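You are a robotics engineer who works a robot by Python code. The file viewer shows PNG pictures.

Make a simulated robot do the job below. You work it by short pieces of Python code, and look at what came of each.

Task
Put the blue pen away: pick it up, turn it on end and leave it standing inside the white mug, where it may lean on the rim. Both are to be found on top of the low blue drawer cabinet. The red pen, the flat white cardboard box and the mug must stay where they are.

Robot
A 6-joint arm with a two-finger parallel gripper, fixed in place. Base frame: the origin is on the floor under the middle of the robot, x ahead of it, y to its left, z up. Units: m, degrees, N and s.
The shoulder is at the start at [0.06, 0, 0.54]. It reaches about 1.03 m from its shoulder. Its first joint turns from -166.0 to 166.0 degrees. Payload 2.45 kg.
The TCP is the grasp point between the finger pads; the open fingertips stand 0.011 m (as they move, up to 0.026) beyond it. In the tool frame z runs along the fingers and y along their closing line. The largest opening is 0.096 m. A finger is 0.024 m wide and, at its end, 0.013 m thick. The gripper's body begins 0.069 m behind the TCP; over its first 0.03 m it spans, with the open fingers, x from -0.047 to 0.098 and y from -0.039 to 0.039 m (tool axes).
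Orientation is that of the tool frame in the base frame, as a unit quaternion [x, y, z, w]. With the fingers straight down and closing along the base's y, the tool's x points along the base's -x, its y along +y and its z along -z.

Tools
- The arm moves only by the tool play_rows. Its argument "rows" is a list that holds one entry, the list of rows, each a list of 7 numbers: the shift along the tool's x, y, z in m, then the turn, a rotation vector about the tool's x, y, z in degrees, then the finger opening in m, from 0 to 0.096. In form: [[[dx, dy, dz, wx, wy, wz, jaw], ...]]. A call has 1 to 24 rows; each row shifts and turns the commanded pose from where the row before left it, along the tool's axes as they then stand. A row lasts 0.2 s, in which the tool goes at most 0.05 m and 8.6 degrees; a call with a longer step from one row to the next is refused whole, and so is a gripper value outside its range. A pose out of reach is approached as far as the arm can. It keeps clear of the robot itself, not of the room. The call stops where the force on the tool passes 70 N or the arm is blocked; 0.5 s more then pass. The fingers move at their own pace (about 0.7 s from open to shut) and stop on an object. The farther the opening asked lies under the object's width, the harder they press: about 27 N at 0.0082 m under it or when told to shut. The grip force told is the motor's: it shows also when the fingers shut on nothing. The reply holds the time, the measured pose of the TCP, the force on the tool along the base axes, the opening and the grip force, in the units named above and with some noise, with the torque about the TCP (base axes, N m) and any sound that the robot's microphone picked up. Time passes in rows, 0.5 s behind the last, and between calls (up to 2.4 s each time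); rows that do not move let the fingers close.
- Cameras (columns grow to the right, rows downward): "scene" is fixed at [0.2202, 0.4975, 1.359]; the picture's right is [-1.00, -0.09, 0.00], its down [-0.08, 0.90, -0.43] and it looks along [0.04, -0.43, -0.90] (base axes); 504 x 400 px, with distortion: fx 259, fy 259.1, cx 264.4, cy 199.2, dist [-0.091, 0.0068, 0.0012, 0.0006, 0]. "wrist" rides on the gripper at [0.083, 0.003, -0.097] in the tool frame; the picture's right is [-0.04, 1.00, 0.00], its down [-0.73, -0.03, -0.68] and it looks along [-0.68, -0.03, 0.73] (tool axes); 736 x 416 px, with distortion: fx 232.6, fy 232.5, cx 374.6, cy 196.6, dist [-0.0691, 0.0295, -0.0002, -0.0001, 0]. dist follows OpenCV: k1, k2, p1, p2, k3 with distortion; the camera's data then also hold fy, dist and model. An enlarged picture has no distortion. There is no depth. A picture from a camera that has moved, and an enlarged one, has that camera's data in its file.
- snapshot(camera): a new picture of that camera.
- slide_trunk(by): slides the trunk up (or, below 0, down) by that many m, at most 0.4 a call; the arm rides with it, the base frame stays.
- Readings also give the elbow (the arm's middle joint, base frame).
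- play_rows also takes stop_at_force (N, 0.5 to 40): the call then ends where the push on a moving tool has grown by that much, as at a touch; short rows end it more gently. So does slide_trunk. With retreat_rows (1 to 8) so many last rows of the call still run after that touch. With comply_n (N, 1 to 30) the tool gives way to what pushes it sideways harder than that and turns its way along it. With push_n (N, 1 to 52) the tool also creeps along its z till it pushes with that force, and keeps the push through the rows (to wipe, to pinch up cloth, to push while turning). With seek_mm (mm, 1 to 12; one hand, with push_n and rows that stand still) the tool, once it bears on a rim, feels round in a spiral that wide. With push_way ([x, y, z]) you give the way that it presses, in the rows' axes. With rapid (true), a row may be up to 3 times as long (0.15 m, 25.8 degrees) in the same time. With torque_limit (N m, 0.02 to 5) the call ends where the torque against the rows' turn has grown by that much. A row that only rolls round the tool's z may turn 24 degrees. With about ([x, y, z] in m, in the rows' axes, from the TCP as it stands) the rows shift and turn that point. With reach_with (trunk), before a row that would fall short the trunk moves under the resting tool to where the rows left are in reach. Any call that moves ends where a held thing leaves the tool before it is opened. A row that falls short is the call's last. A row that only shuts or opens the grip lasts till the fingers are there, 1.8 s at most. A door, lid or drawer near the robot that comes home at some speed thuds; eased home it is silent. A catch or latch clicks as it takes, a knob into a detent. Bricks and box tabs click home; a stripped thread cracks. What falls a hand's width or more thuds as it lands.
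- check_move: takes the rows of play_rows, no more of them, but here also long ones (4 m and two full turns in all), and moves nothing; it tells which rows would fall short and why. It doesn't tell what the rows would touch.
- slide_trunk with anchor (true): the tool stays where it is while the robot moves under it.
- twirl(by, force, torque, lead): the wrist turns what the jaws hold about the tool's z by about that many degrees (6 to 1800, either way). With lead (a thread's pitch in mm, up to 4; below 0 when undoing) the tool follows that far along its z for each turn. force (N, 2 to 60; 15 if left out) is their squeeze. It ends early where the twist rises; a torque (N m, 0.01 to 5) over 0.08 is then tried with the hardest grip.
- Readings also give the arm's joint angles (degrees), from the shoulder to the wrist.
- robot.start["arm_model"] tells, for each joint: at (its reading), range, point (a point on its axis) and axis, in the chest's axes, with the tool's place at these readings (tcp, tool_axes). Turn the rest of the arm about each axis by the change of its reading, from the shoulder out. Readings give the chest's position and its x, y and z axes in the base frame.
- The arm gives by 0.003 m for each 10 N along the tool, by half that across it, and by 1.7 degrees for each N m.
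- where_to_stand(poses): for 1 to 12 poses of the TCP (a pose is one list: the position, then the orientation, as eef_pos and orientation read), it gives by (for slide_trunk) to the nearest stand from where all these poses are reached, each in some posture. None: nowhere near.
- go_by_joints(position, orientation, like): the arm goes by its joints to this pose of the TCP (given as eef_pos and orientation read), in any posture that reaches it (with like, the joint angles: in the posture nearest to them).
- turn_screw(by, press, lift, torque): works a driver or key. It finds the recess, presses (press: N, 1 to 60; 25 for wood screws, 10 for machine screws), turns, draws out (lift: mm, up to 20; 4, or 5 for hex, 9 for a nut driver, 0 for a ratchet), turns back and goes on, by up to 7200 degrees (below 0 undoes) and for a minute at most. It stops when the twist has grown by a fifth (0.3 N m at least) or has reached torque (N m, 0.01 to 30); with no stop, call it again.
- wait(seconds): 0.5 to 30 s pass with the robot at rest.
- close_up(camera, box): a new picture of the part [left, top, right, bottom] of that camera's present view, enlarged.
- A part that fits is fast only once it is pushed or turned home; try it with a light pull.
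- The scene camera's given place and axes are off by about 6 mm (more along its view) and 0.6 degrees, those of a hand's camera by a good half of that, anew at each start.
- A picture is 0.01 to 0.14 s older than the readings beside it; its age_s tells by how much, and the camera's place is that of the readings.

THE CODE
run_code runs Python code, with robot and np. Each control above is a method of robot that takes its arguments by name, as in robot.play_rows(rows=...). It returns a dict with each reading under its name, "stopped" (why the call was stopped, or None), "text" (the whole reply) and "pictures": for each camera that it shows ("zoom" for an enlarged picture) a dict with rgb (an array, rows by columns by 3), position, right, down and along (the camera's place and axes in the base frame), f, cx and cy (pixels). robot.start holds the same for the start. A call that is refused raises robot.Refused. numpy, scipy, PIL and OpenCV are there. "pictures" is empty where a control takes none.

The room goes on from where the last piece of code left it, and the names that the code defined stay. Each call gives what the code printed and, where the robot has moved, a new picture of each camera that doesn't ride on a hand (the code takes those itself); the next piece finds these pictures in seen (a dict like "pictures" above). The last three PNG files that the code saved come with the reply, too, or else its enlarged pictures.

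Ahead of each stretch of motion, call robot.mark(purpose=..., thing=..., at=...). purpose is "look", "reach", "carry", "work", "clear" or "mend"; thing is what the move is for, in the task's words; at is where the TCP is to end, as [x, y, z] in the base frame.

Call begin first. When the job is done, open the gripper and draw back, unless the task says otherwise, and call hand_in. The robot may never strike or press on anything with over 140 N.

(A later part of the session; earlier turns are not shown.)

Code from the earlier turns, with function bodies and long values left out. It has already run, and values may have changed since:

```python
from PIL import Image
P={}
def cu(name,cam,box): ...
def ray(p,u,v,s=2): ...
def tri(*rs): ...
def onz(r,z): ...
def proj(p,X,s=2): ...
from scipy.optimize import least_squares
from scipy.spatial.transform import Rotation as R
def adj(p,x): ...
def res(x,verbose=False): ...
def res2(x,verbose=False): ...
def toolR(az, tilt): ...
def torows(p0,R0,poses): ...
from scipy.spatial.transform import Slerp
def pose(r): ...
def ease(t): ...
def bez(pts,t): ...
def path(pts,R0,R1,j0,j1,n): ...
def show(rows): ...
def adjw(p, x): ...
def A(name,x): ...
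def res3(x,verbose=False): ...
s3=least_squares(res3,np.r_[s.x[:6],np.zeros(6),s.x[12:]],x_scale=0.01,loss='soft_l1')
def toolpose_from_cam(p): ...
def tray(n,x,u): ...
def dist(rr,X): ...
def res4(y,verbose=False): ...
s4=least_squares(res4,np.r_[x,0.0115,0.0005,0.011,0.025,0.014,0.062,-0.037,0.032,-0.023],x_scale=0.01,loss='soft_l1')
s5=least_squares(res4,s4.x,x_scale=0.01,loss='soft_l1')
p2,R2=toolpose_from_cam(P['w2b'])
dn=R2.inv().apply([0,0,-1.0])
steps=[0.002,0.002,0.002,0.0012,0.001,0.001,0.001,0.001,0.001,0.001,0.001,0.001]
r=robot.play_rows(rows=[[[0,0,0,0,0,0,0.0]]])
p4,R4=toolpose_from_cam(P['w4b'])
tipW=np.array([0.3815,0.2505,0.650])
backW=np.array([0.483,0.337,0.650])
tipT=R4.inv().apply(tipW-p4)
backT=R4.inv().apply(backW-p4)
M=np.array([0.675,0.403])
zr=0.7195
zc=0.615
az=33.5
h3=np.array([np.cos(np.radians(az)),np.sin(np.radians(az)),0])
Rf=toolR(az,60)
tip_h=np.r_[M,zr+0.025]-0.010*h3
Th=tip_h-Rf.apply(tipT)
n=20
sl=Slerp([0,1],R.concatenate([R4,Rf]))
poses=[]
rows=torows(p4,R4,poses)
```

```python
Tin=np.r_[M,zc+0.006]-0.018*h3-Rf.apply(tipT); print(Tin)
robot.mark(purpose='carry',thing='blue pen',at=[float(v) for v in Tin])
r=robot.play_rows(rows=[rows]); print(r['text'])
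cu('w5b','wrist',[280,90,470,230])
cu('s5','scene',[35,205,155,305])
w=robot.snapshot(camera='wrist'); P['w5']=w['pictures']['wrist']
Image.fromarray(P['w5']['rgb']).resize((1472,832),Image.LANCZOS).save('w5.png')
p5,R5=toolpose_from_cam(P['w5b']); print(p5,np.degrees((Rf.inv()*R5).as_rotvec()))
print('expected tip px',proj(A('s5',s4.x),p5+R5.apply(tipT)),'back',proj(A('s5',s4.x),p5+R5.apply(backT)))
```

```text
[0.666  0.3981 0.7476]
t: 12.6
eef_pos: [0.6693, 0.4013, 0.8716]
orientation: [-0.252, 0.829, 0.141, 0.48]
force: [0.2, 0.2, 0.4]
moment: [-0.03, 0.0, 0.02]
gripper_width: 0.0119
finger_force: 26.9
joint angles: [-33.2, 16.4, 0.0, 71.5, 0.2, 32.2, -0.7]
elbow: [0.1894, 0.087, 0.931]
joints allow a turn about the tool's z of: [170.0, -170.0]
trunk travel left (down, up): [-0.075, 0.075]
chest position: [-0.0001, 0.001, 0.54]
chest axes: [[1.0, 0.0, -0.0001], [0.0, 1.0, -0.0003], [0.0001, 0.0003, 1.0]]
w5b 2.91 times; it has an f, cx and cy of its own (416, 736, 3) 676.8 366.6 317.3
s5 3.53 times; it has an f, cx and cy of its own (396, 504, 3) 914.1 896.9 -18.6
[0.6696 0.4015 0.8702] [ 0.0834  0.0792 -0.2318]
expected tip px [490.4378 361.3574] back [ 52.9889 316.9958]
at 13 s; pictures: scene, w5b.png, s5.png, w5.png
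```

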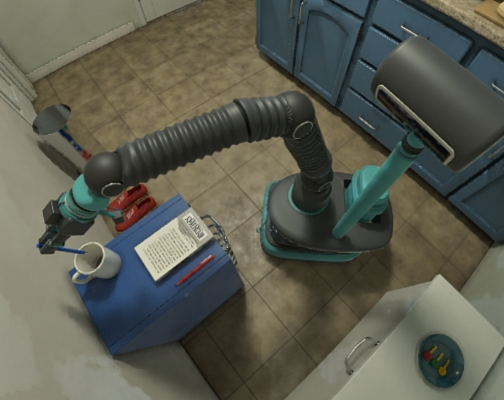

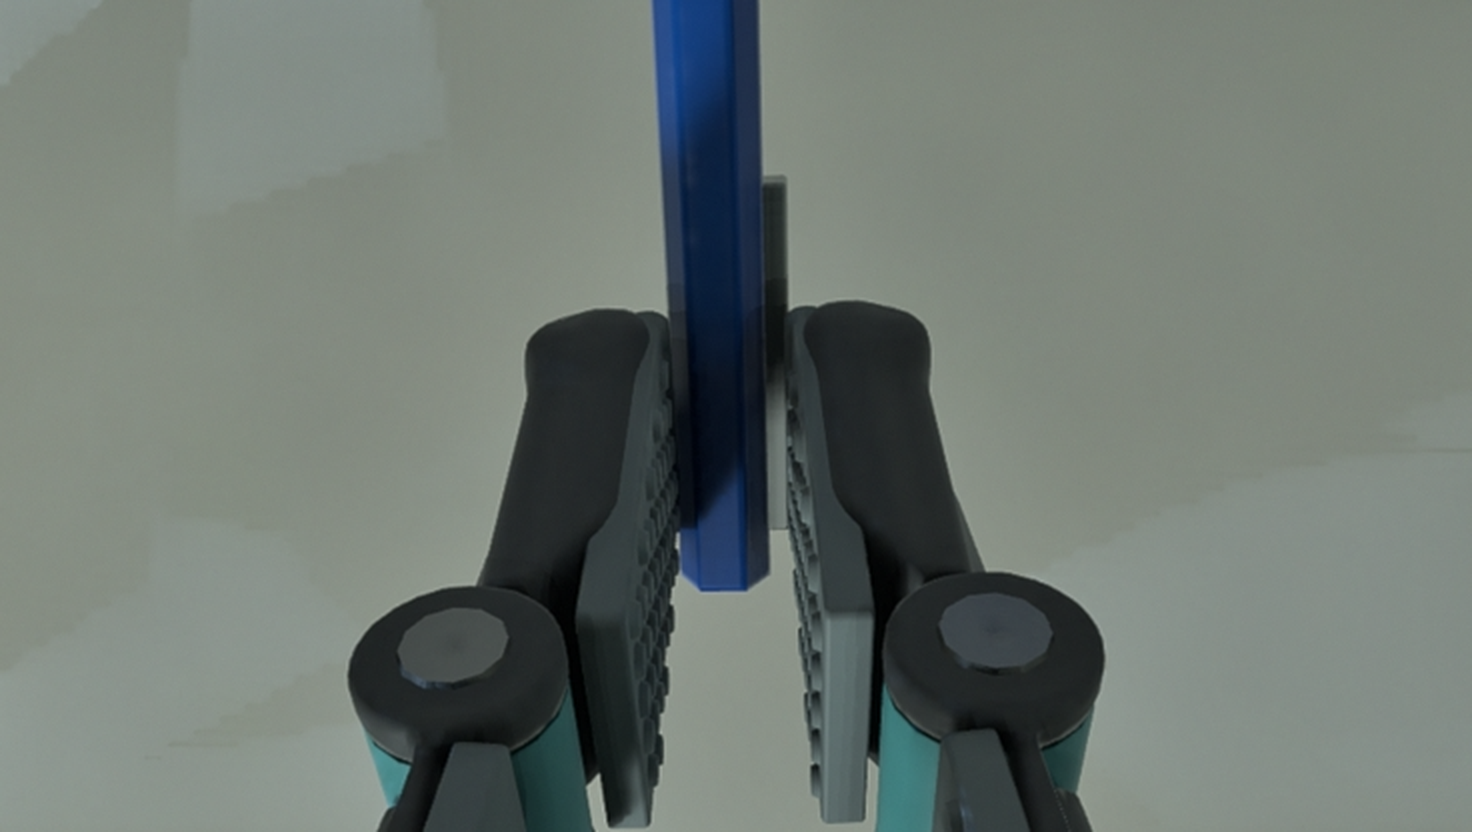

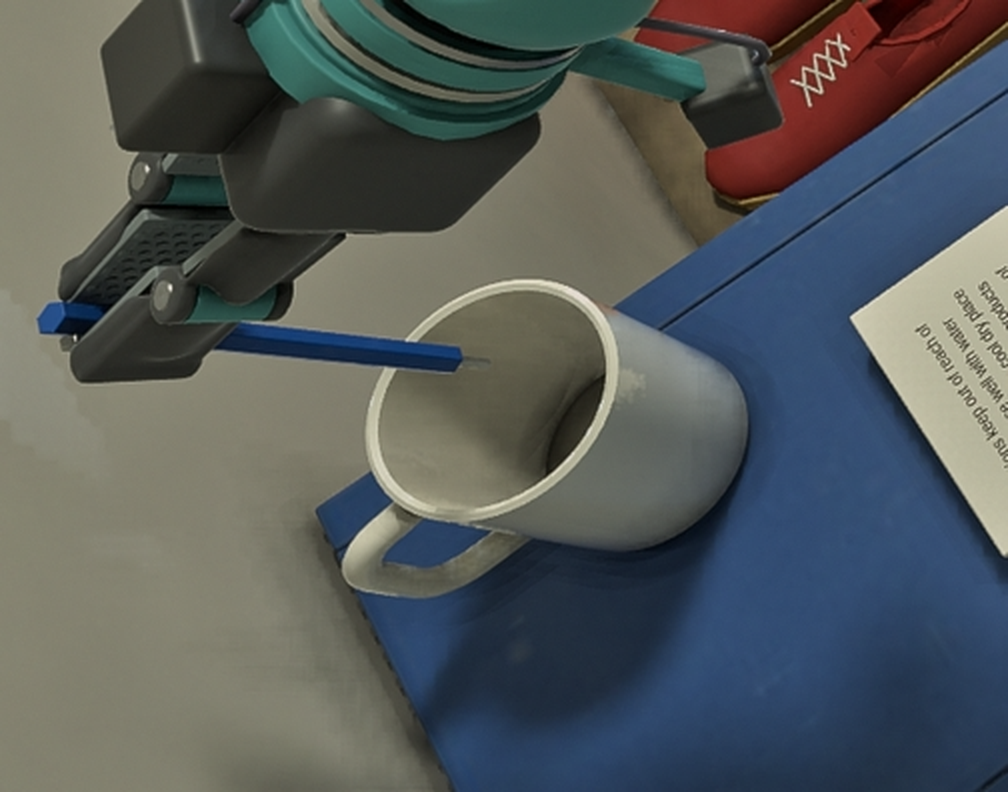

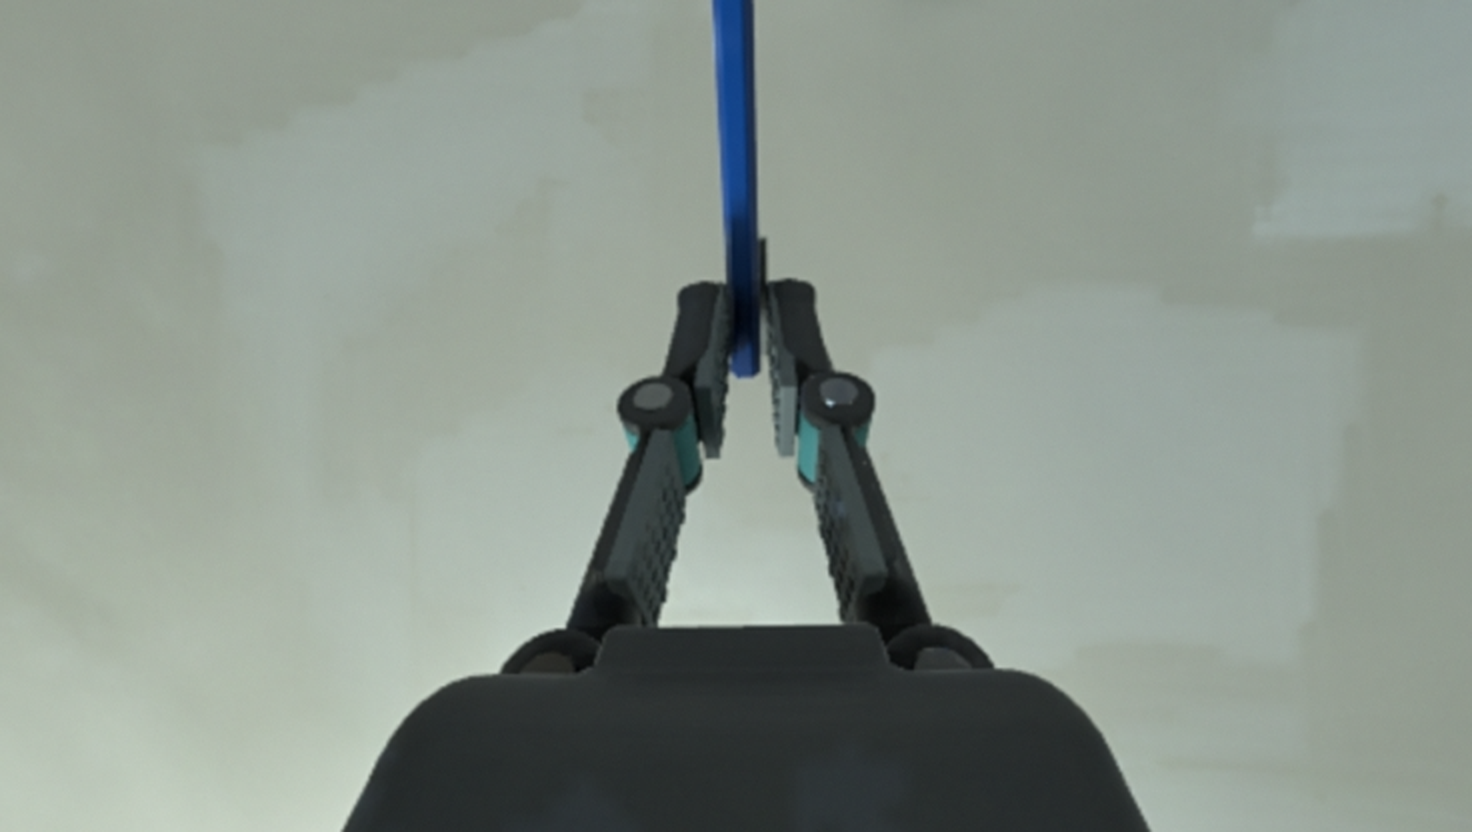

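```python
Tpre=Tin+np.array([0,0,0.013])
rows=torows(p5,R5,path([p5,Tpre],R5,Rf,0,0,9)); show(rows)
robot.mark(purpose='carry',thing='blue pen',at=[float(v) for v in Tin])
r=robot.play_rows(rows=[rows]); print(r['text'])
cu('w6b','wrist',[250,0,500,200])
cu('s6','scene',[45,215,145,300])
p6,R6=toolpose_from_cam(P['w6b']); print(p6,np.degrees((Rf.inv()*R6).as_rotvec()),'tip',p6+R6.apply(tipT))
```

```text
9 0.018215859041201994 0.04295691910007034
t: 14.7
eef_pos: [0.6667, 0.3977, 0.7597]
orientation: [-0.25, 0.828, 0.146, 0.48]
force: [0.8, 0.9, 0.2]
moment: [-0.02, 0.04, 0.0]
gripper_width: 0.0119
finger_force: 27.1
joint angles: [-33.0, 15.8, 0.0, 88.9, 2.2, 15.1, -2.4]
elbow: [0.1846, 0.0823, 0.9318]
joints allow a turn about the tool's z of: [170.0, -170.0]
trunk travel left (down, up): [-0.075, 0.075]
chest position: [-0.0001, 0.001, 0.54]
chest axes: [[1.0, 0.0, -0.0001], [0.0, 1.0, -0.0002], [0.0001, 0.0002, 1.0]]
w6b 2.00 times; it has an f, cx and cy of its own (416, 736, 3) 464.6 366.9 409.0
s6 4.21 times; it has an f, cx and cy of its own (396, 504, 3) 1089.7 1014.7 -67.8
[0.666  0.3978 0.7604] [-0.1951 -0.2128  0.0664] tip [0.6602 0.3933 0.6338]
at 15 s; pictures: scene, w6b.png, s6.png
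```

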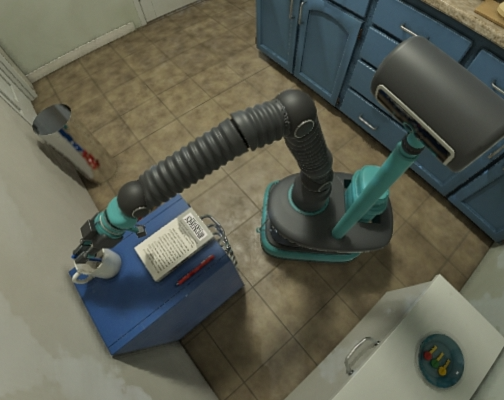

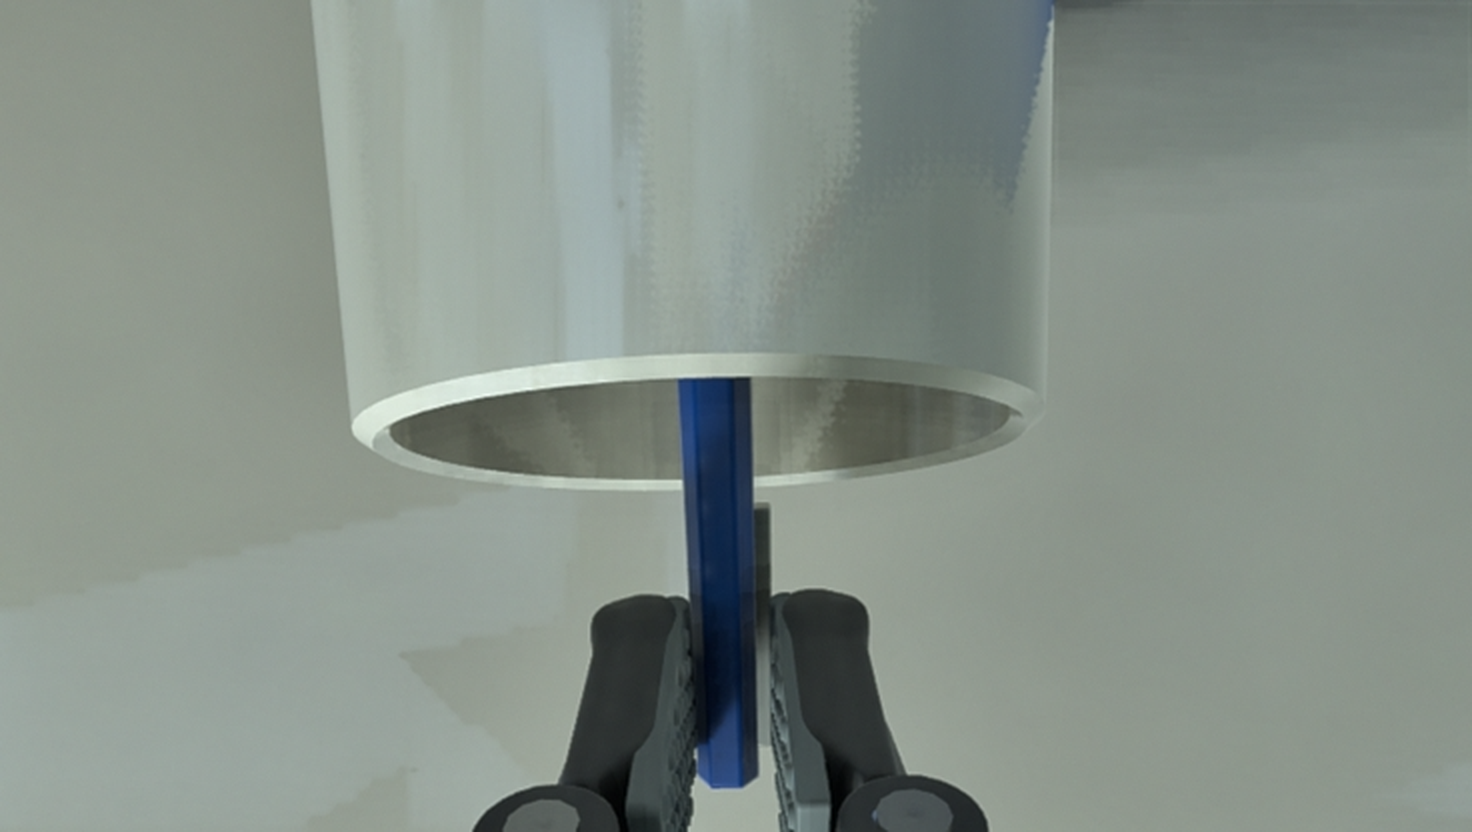

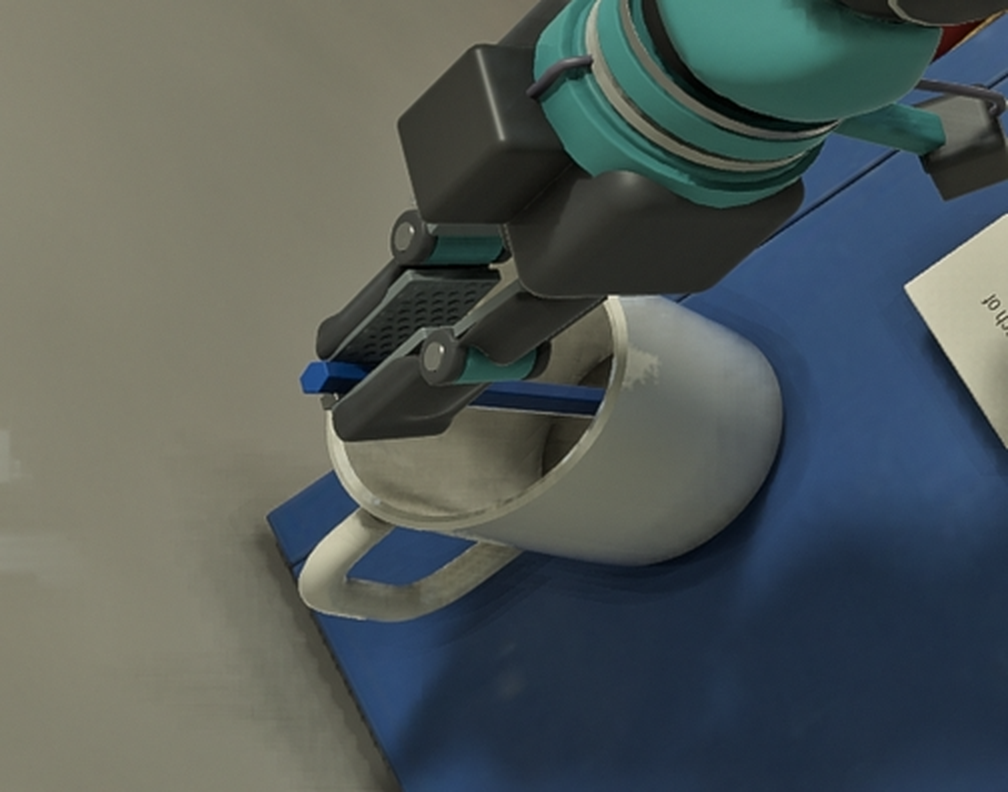

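```python
dn=R6.inv().apply([0,0,-1.0])
steps=[0.002,0.002,0.002,0.0015,0.0015]+[0.001]*9
rows=[[float(v) for v in np.r_[dn*s_,0,0,0,0.0]] for s_ in steps]
rows+=[[float(v) for v in np.r_[-dn*0.0005,0,0,0,0.0]]]
robot.mark(purpose='carry',thing='blue pen',at=[float(v) for v in Tin])
r=robot.play_rows(rows=[rows],stop_at_force=1.5,retreat_rows=1); print(r['text'])
cu('w7b','wrist',[250,0,500,200])
cu('s7','scene',[45,215,145,300])
p7,R7=toolpose_from_cam(P['w7b']); print(p7,np.degrees((Rf.inv()*R7).as_rotvec()),'tip',p7+R7.apply(tipT))
```

```text
t: 17.9
eef_pos: [0.6668, 0.3976, 0.7438]
orientation: [-0.25, 0.829, 0.145, 0.479]
force: [-0.1, 0.6, 0.1]
moment: [-0.03, -0.02, 0.03]
gripper_width: 0.0119
finger_force: 27.0
joint angles: [-33.0, 16.2, 0.0, 90.8, 2.6, 12.9, -2.8]
elbow: [0.1876, 0.0862, 0.9272]
joints allow a turn about the tool's z of: [170.0, -170.0]
trunk travel left (down, up): [-0.075, 0.075]
chest position: [-0.0001, 0.0009, 0.54]
chest axes: [[1.0, 0.0, -0.0001], [0.0, 1.0, -0.0002], [0.0001, 0.0002, 1.0]]
w7b 2.00 times; it has an f, cx and cy of its own (416, 736, 3) 464.6 366.9 409.0
s7 4.21 times; it has an f, cx and cy of its own (396, 504, 3) 1089.7 1014.7 -67.8
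[0.666  0.3975 0.7444] [-0.2537 -0.1875  0.1769] tip [0.6599 0.3931 0.6178]
at 18 s; pictures: scene, w7b.png, s7.png
```

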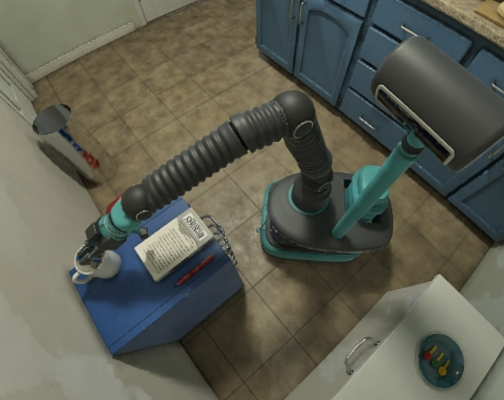

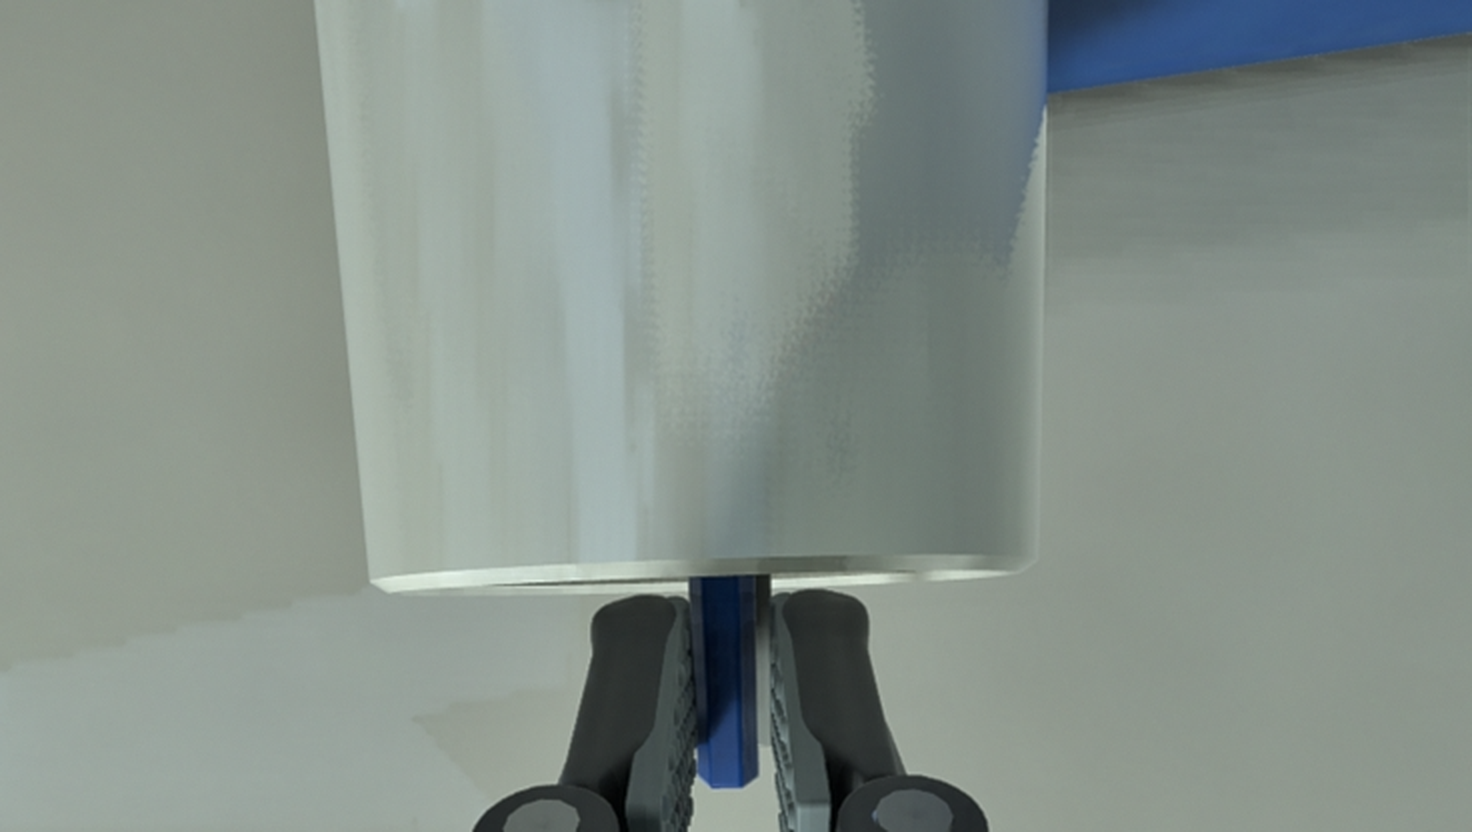

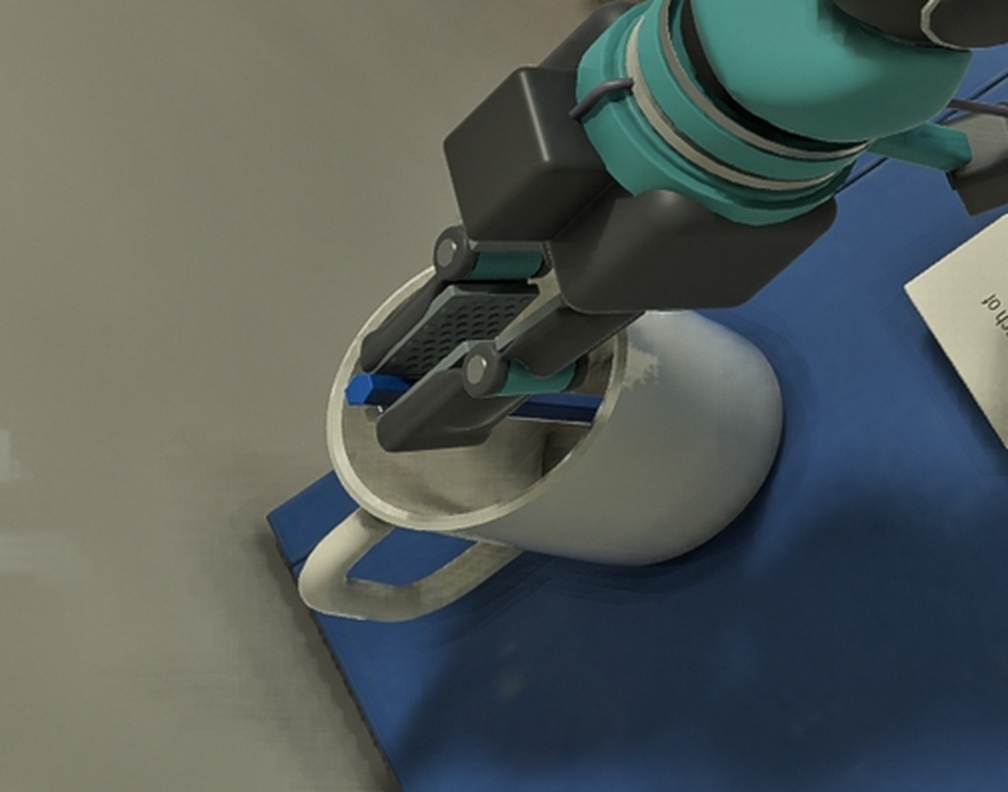

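```python
inner=[(590,307),(560,327),(535,357),(518,395),(511,435)]
inrim=[(490,192),(420,205),(350,248),(300,315),(285,380),(300,440),(345,478),(400,487),(480,466),(540,420),(580,360),(592,295),(580,240),(540,203)]
for xx in (s3.x,s4.x,s5.x):
    c=A('s_mug',xx); m=xx[13:17]
    ri=np.mean([np.linalg.norm(onz(ray(c,*u),m[2])[:2]-m[:2]) for u in inrim])
    f=lambda y:[np.linalg.norm(onz(ray(c,*u),y[0])[:2]-m[:2])-y[1] for u in inner]
    a=least_squares(lambda y:f([y[0],ri]),[0.62]).x; b=least_squares(f,[0.62,ri]).x
    print('rim',m,'ri',ri,'bottom',a,b,'box',xx[12])
    print([np.round(np.linalg.norm(onz(ray(c,*u),0.617)[:2]-m[:2]),4) for u in [(785,370),(760,455),(700,520),(760,295)]])
```

```text
rim [0.6759 0.4024 0.7203 0.0421] ri 0.03801889515103761 bottom [0.6254] [0.635 0.032] box 0.6464484493788439
[np.float64(0.0355), np.float64(0.0348), np.float64(0.0371), np.float64(0.0397)]
rim [0.6768 0.4036 0.7172 0.0419] ri 0.03783503896246045 bottom [0.6225] [0.6325 0.0316] box 0.6438973097060151
[np.float64(0.0365), np.float64(0.0364), np.float64(0.0384), np.float64(0.0395)]
rim [0.6728 0.4048 0.7223 0.0418] ri 0.037711204922121204 bottom [0.6293] [0.6381 0.0321] box 0.6488280770473945
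[np.float64(0.0339), np.float64(0.0322), np.float64(0.0346), np.float64(0.0398)]
at 18 s; pictures: none, as the robot has not moved
```

```python
dn=R7.inv().apply([0,0,-1.0])
rows=[[float(v) for v in np.r_[dn*0.001,0,0,0,0.0]] for _ in range(4)]
rows+=[[0,0,0,0,0,0,0.024]]
robot.mark(purpose='carry',thing='blue pen',at=[0.666,0.3975,0.741])
r=robot.play_rows(rows=[rows],stop_at_force=1.5,retreat_rows=1); print(r['text'])
cu('w8b','wrist',[250,0,500,200])
cu('s8','scene',[45,215,145,300])
p8,R8=toolpose_from_cam(P['w8b']); print(p8)
```

```text
t: 19.5
eef_pos: [0.6674, 0.3985, 0.74]
orientation: [-0.25, 0.829, 0.145, 0.479]
force: [-0.5, 0.5, -0.7]
moment: [-0.03, -0.04, -0.04]
gripper_width: 0.0239
finger_force: 0.1
joint angles: [-33.0, 16.4, 0.0, 91.1, 2.5, 12.3, -2.7]
elbow: [0.1922, 0.0869, 0.9284]
joints allow a turn about the tool's z of: [170.0, -170.0]
trunk travel left (down, up): [-0.075, 0.075]
chest position: [-0.0001, 0.001, 0.54]
chest axes: [[1.0, 0.0, -0.0001], [0.0, 1.0, -0.0002], [0.0001, 0.0002, 1.0]]
w8b 2.00 times; it has an f, cx and cy of its own (416, 736, 3) 464.6 366.9 409.0
s8 4.21 times; it has an f, cx and cy of its own (396, 504, 3) 1089.7 1014.7 -67.8
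[0.6668 0.3991 0.7401]
at 20 s; pictures: scene, w8b.png, s8.png
```

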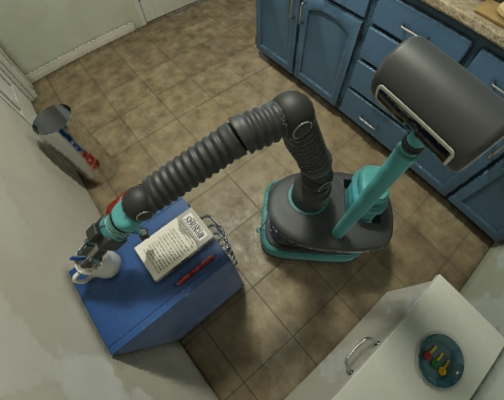

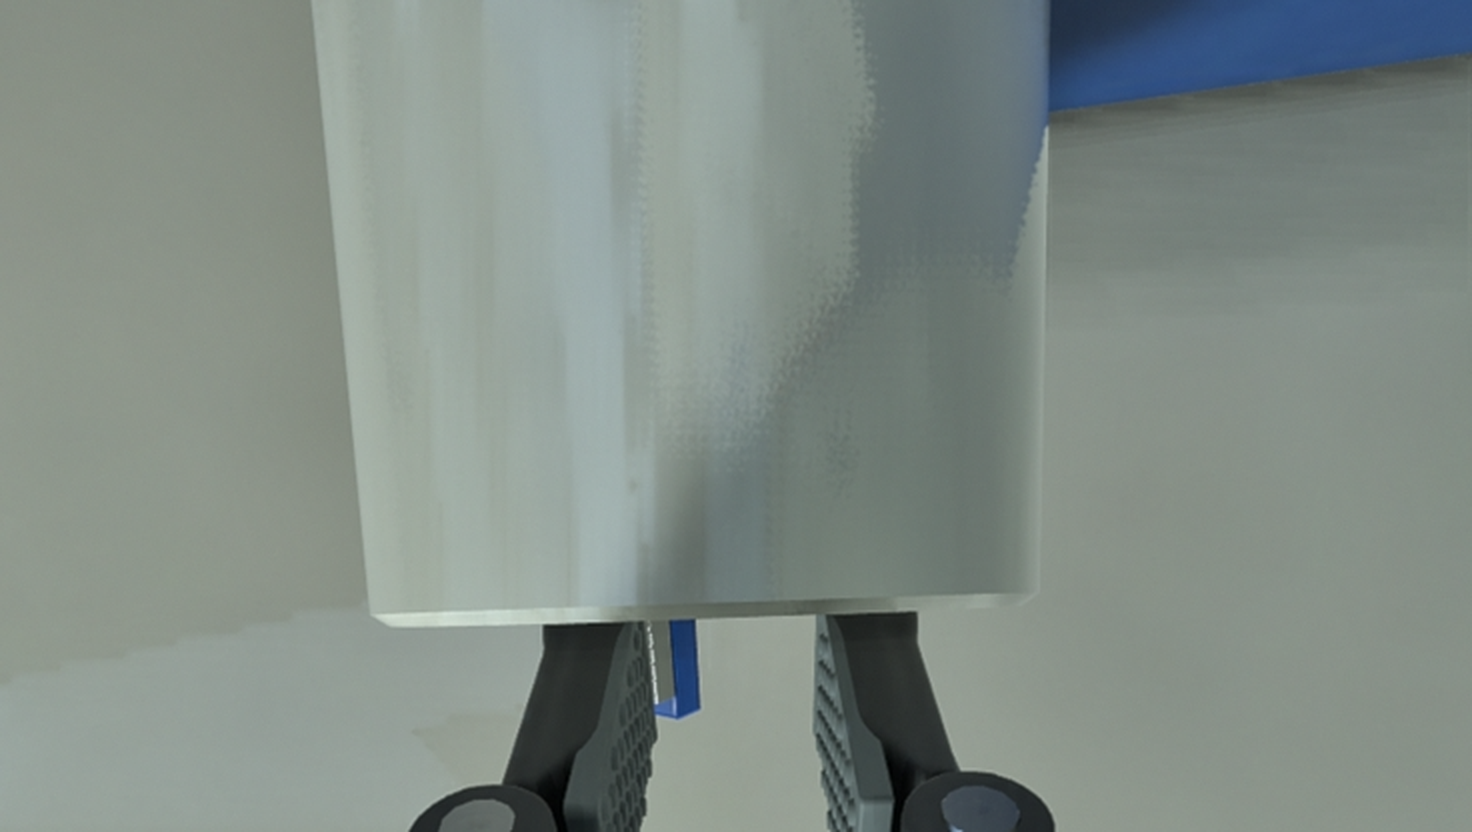

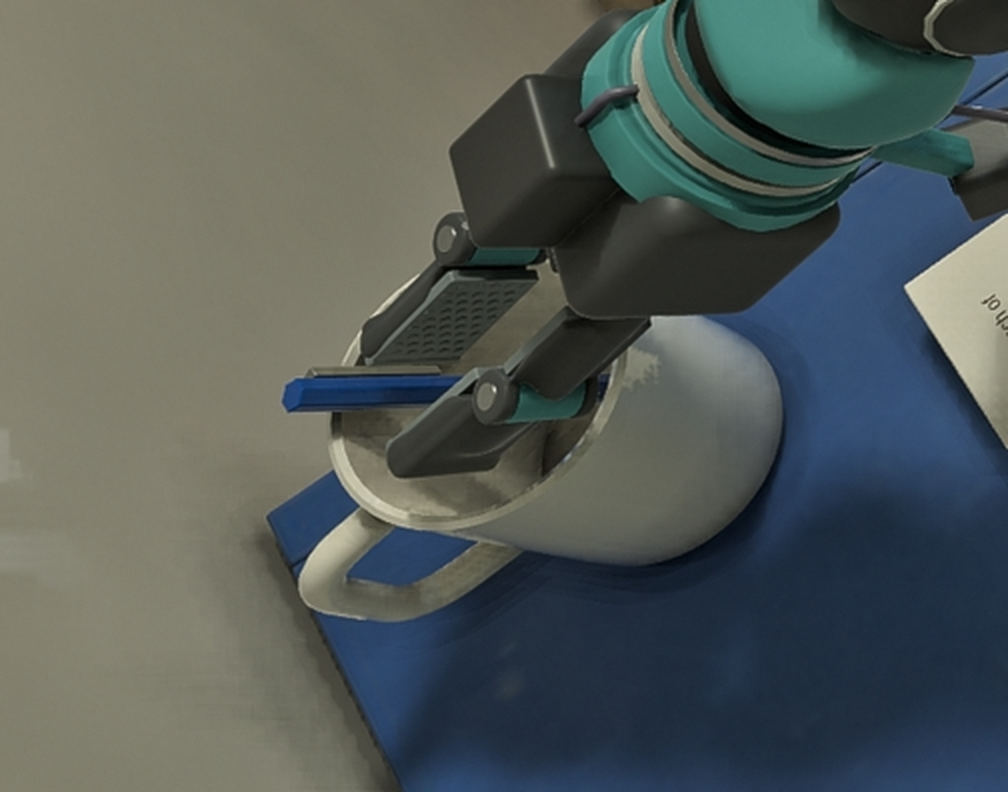

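```python
E=p8-0.12*h3+np.array([0,0,0.13])
n=10; Re=toolR(az,50); sl=Slerp([0,1],R.concatenate([R8,Re])); poses=[]
for i in range(1,n+1):
    e=ease(i/n)
    poses.append((bez([p8,p8-0.04*h3+np.array([0,0,0.07]),E],e),sl(e),0.024 if i<=3 else min(0.096,0.024+0.018*(i-3))))
rows=torows(p8,R8,poses); show(rows)
robot.mark(purpose='clear',thing='blue pen',at=[float(v) for v in E])
r=robot.play_rows(rows=[rows]); print(r['text'])
cu('s9','scene',[55,225,140,300])
cu('s9c','scene',[55,180,255,360])
w=robot.snapshot(camera='wrist'); P['w9']=w['pictures']['wrist']
Image.fromarray(P['w9']['rgb']).resize((1472,832),Image.LANCZOS).save('w9.png')
```

```text
10 0.02662899507805733 1.5014389278182303
t: 22.2
eef_pos: [0.5664, 0.3333, 0.868]
orientation: [-0.26, 0.866, 0.122, 0.409]
force: [-0.4, 0.4, 0.1]
moment: [0.01, 0.01, 0.03]
gripper_width: 0.0962
finger_force: 0.1
joint angles: [-33.3, 1.8, 0.0, 85.8, 0.2, 42.0, -0.2]
elbow: [0.1052, 0.0315, 0.9537]
joints allow a turn about the tool's z of: [170.0, -170.0]
trunk travel left (down, up): [-0.075, 0.075]
chest position: [-0.0001, 0.0009, 0.54]
chest axes: [[1.0, 0.0, 0.0], [0.0, 1.0, -0.0002], [0.0, 0.0002, 1.0]]
s9 4.77 times; it has an f, cx and cy of its own (396, 504, 3) 1235.1 1098.8 -125.6
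s9c 1.98 times; it has an f, cx and cy of its own (396, 504, 3) 511.8 492.9 41.0
at 22 s; pictures: scene, s9.png, s9c.png, w9.png
```

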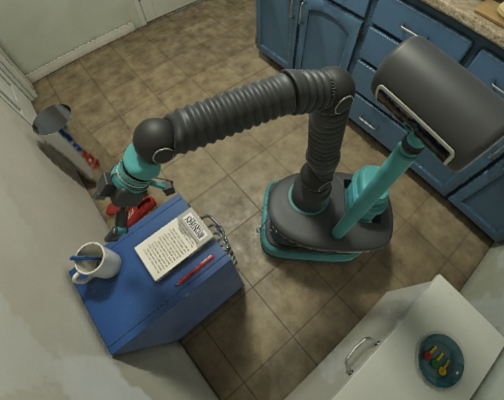

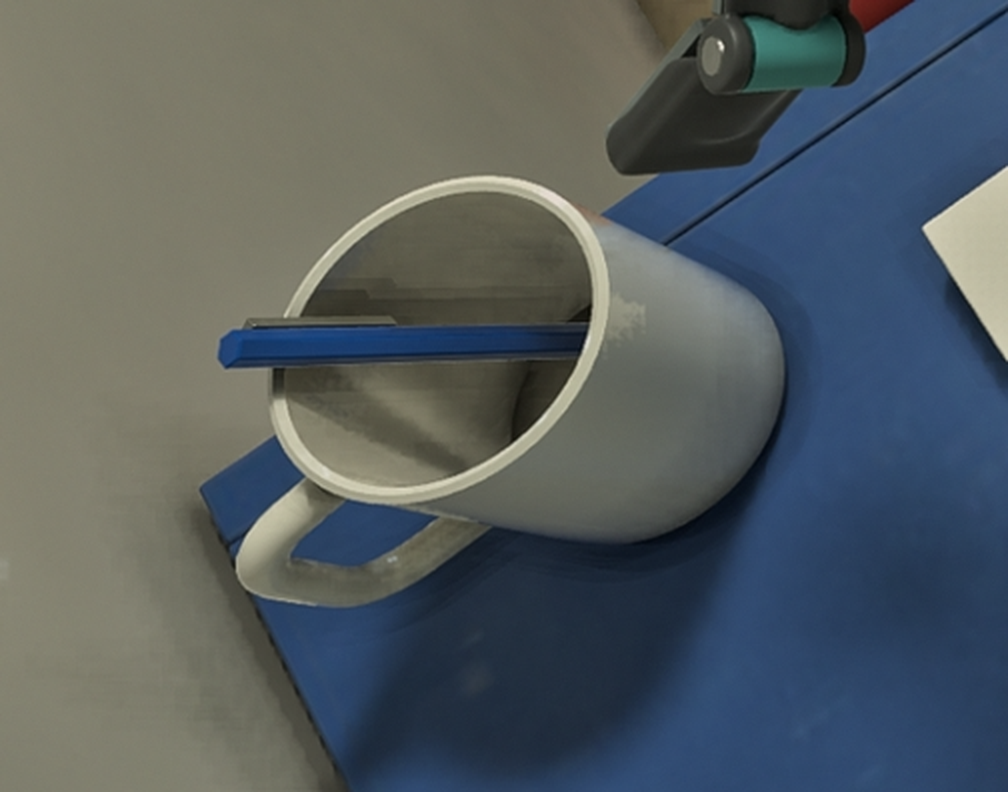

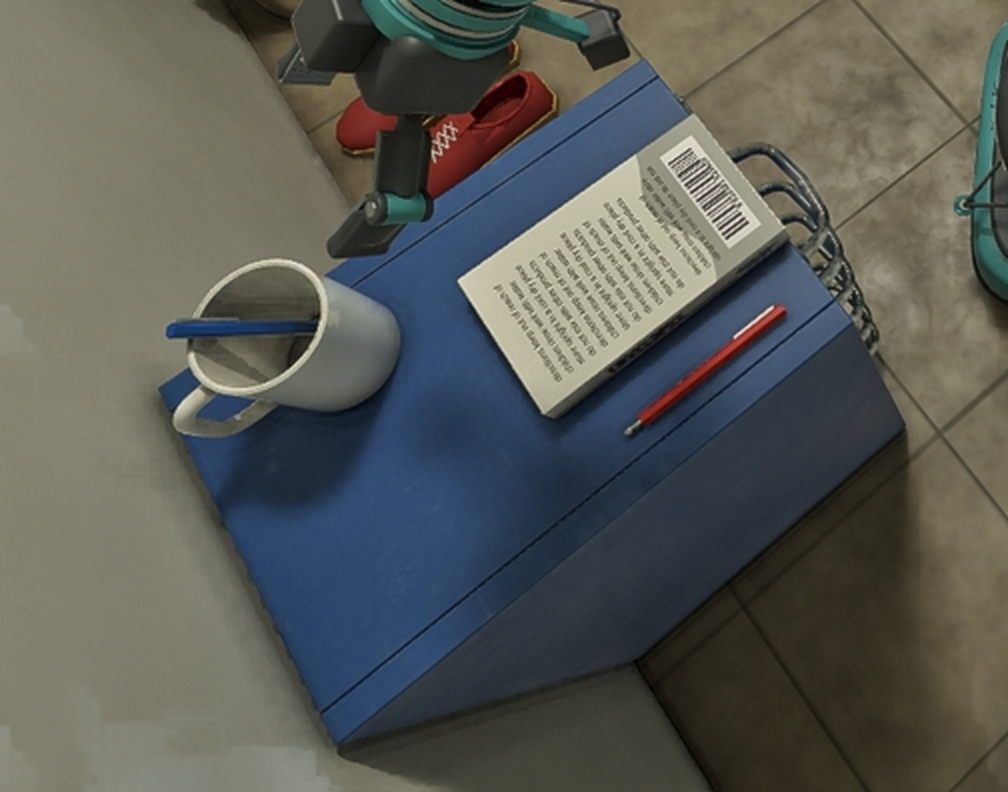

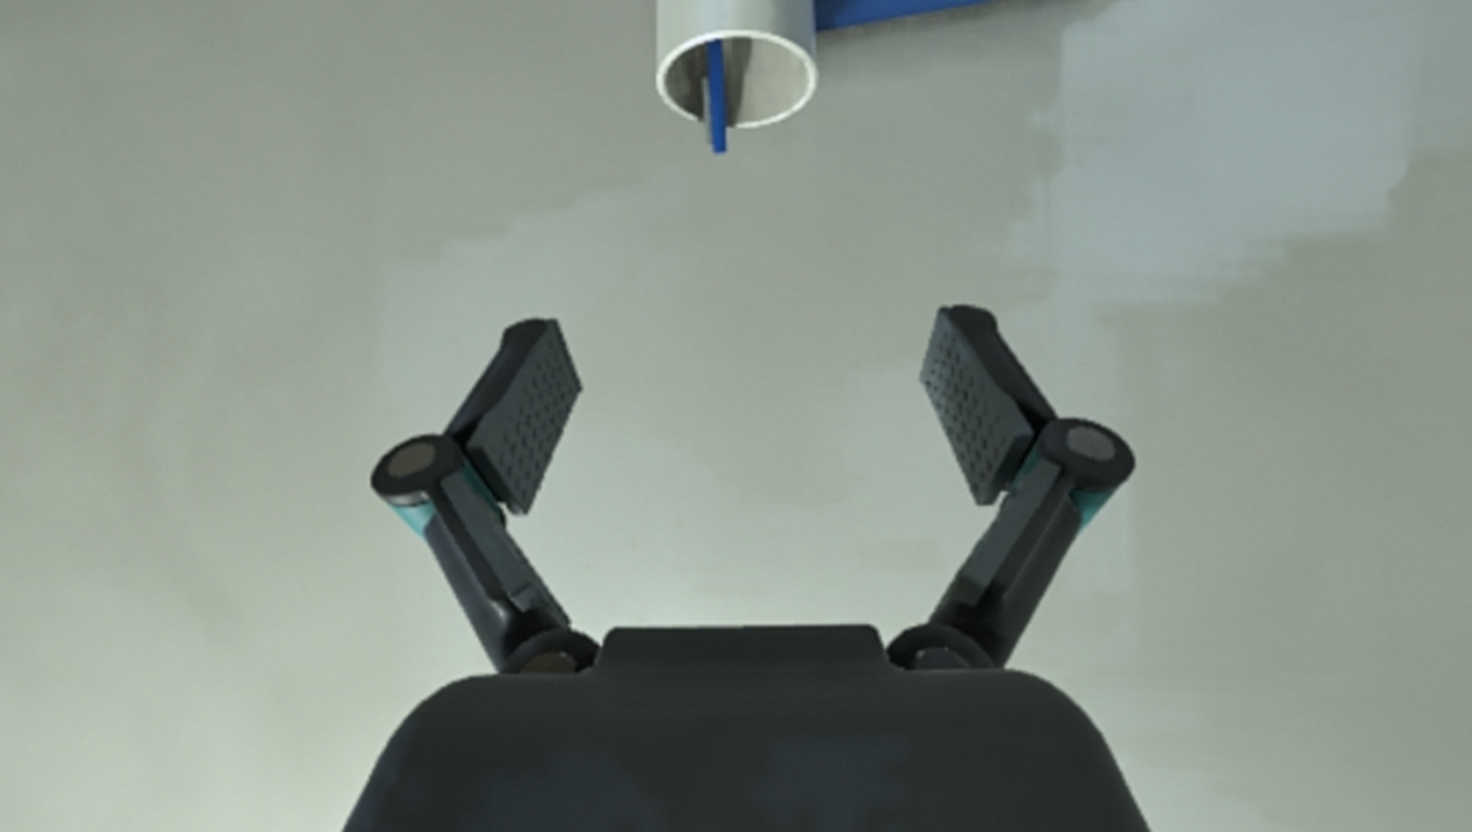

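Request:
hand_in()

```text
Handed in.
```

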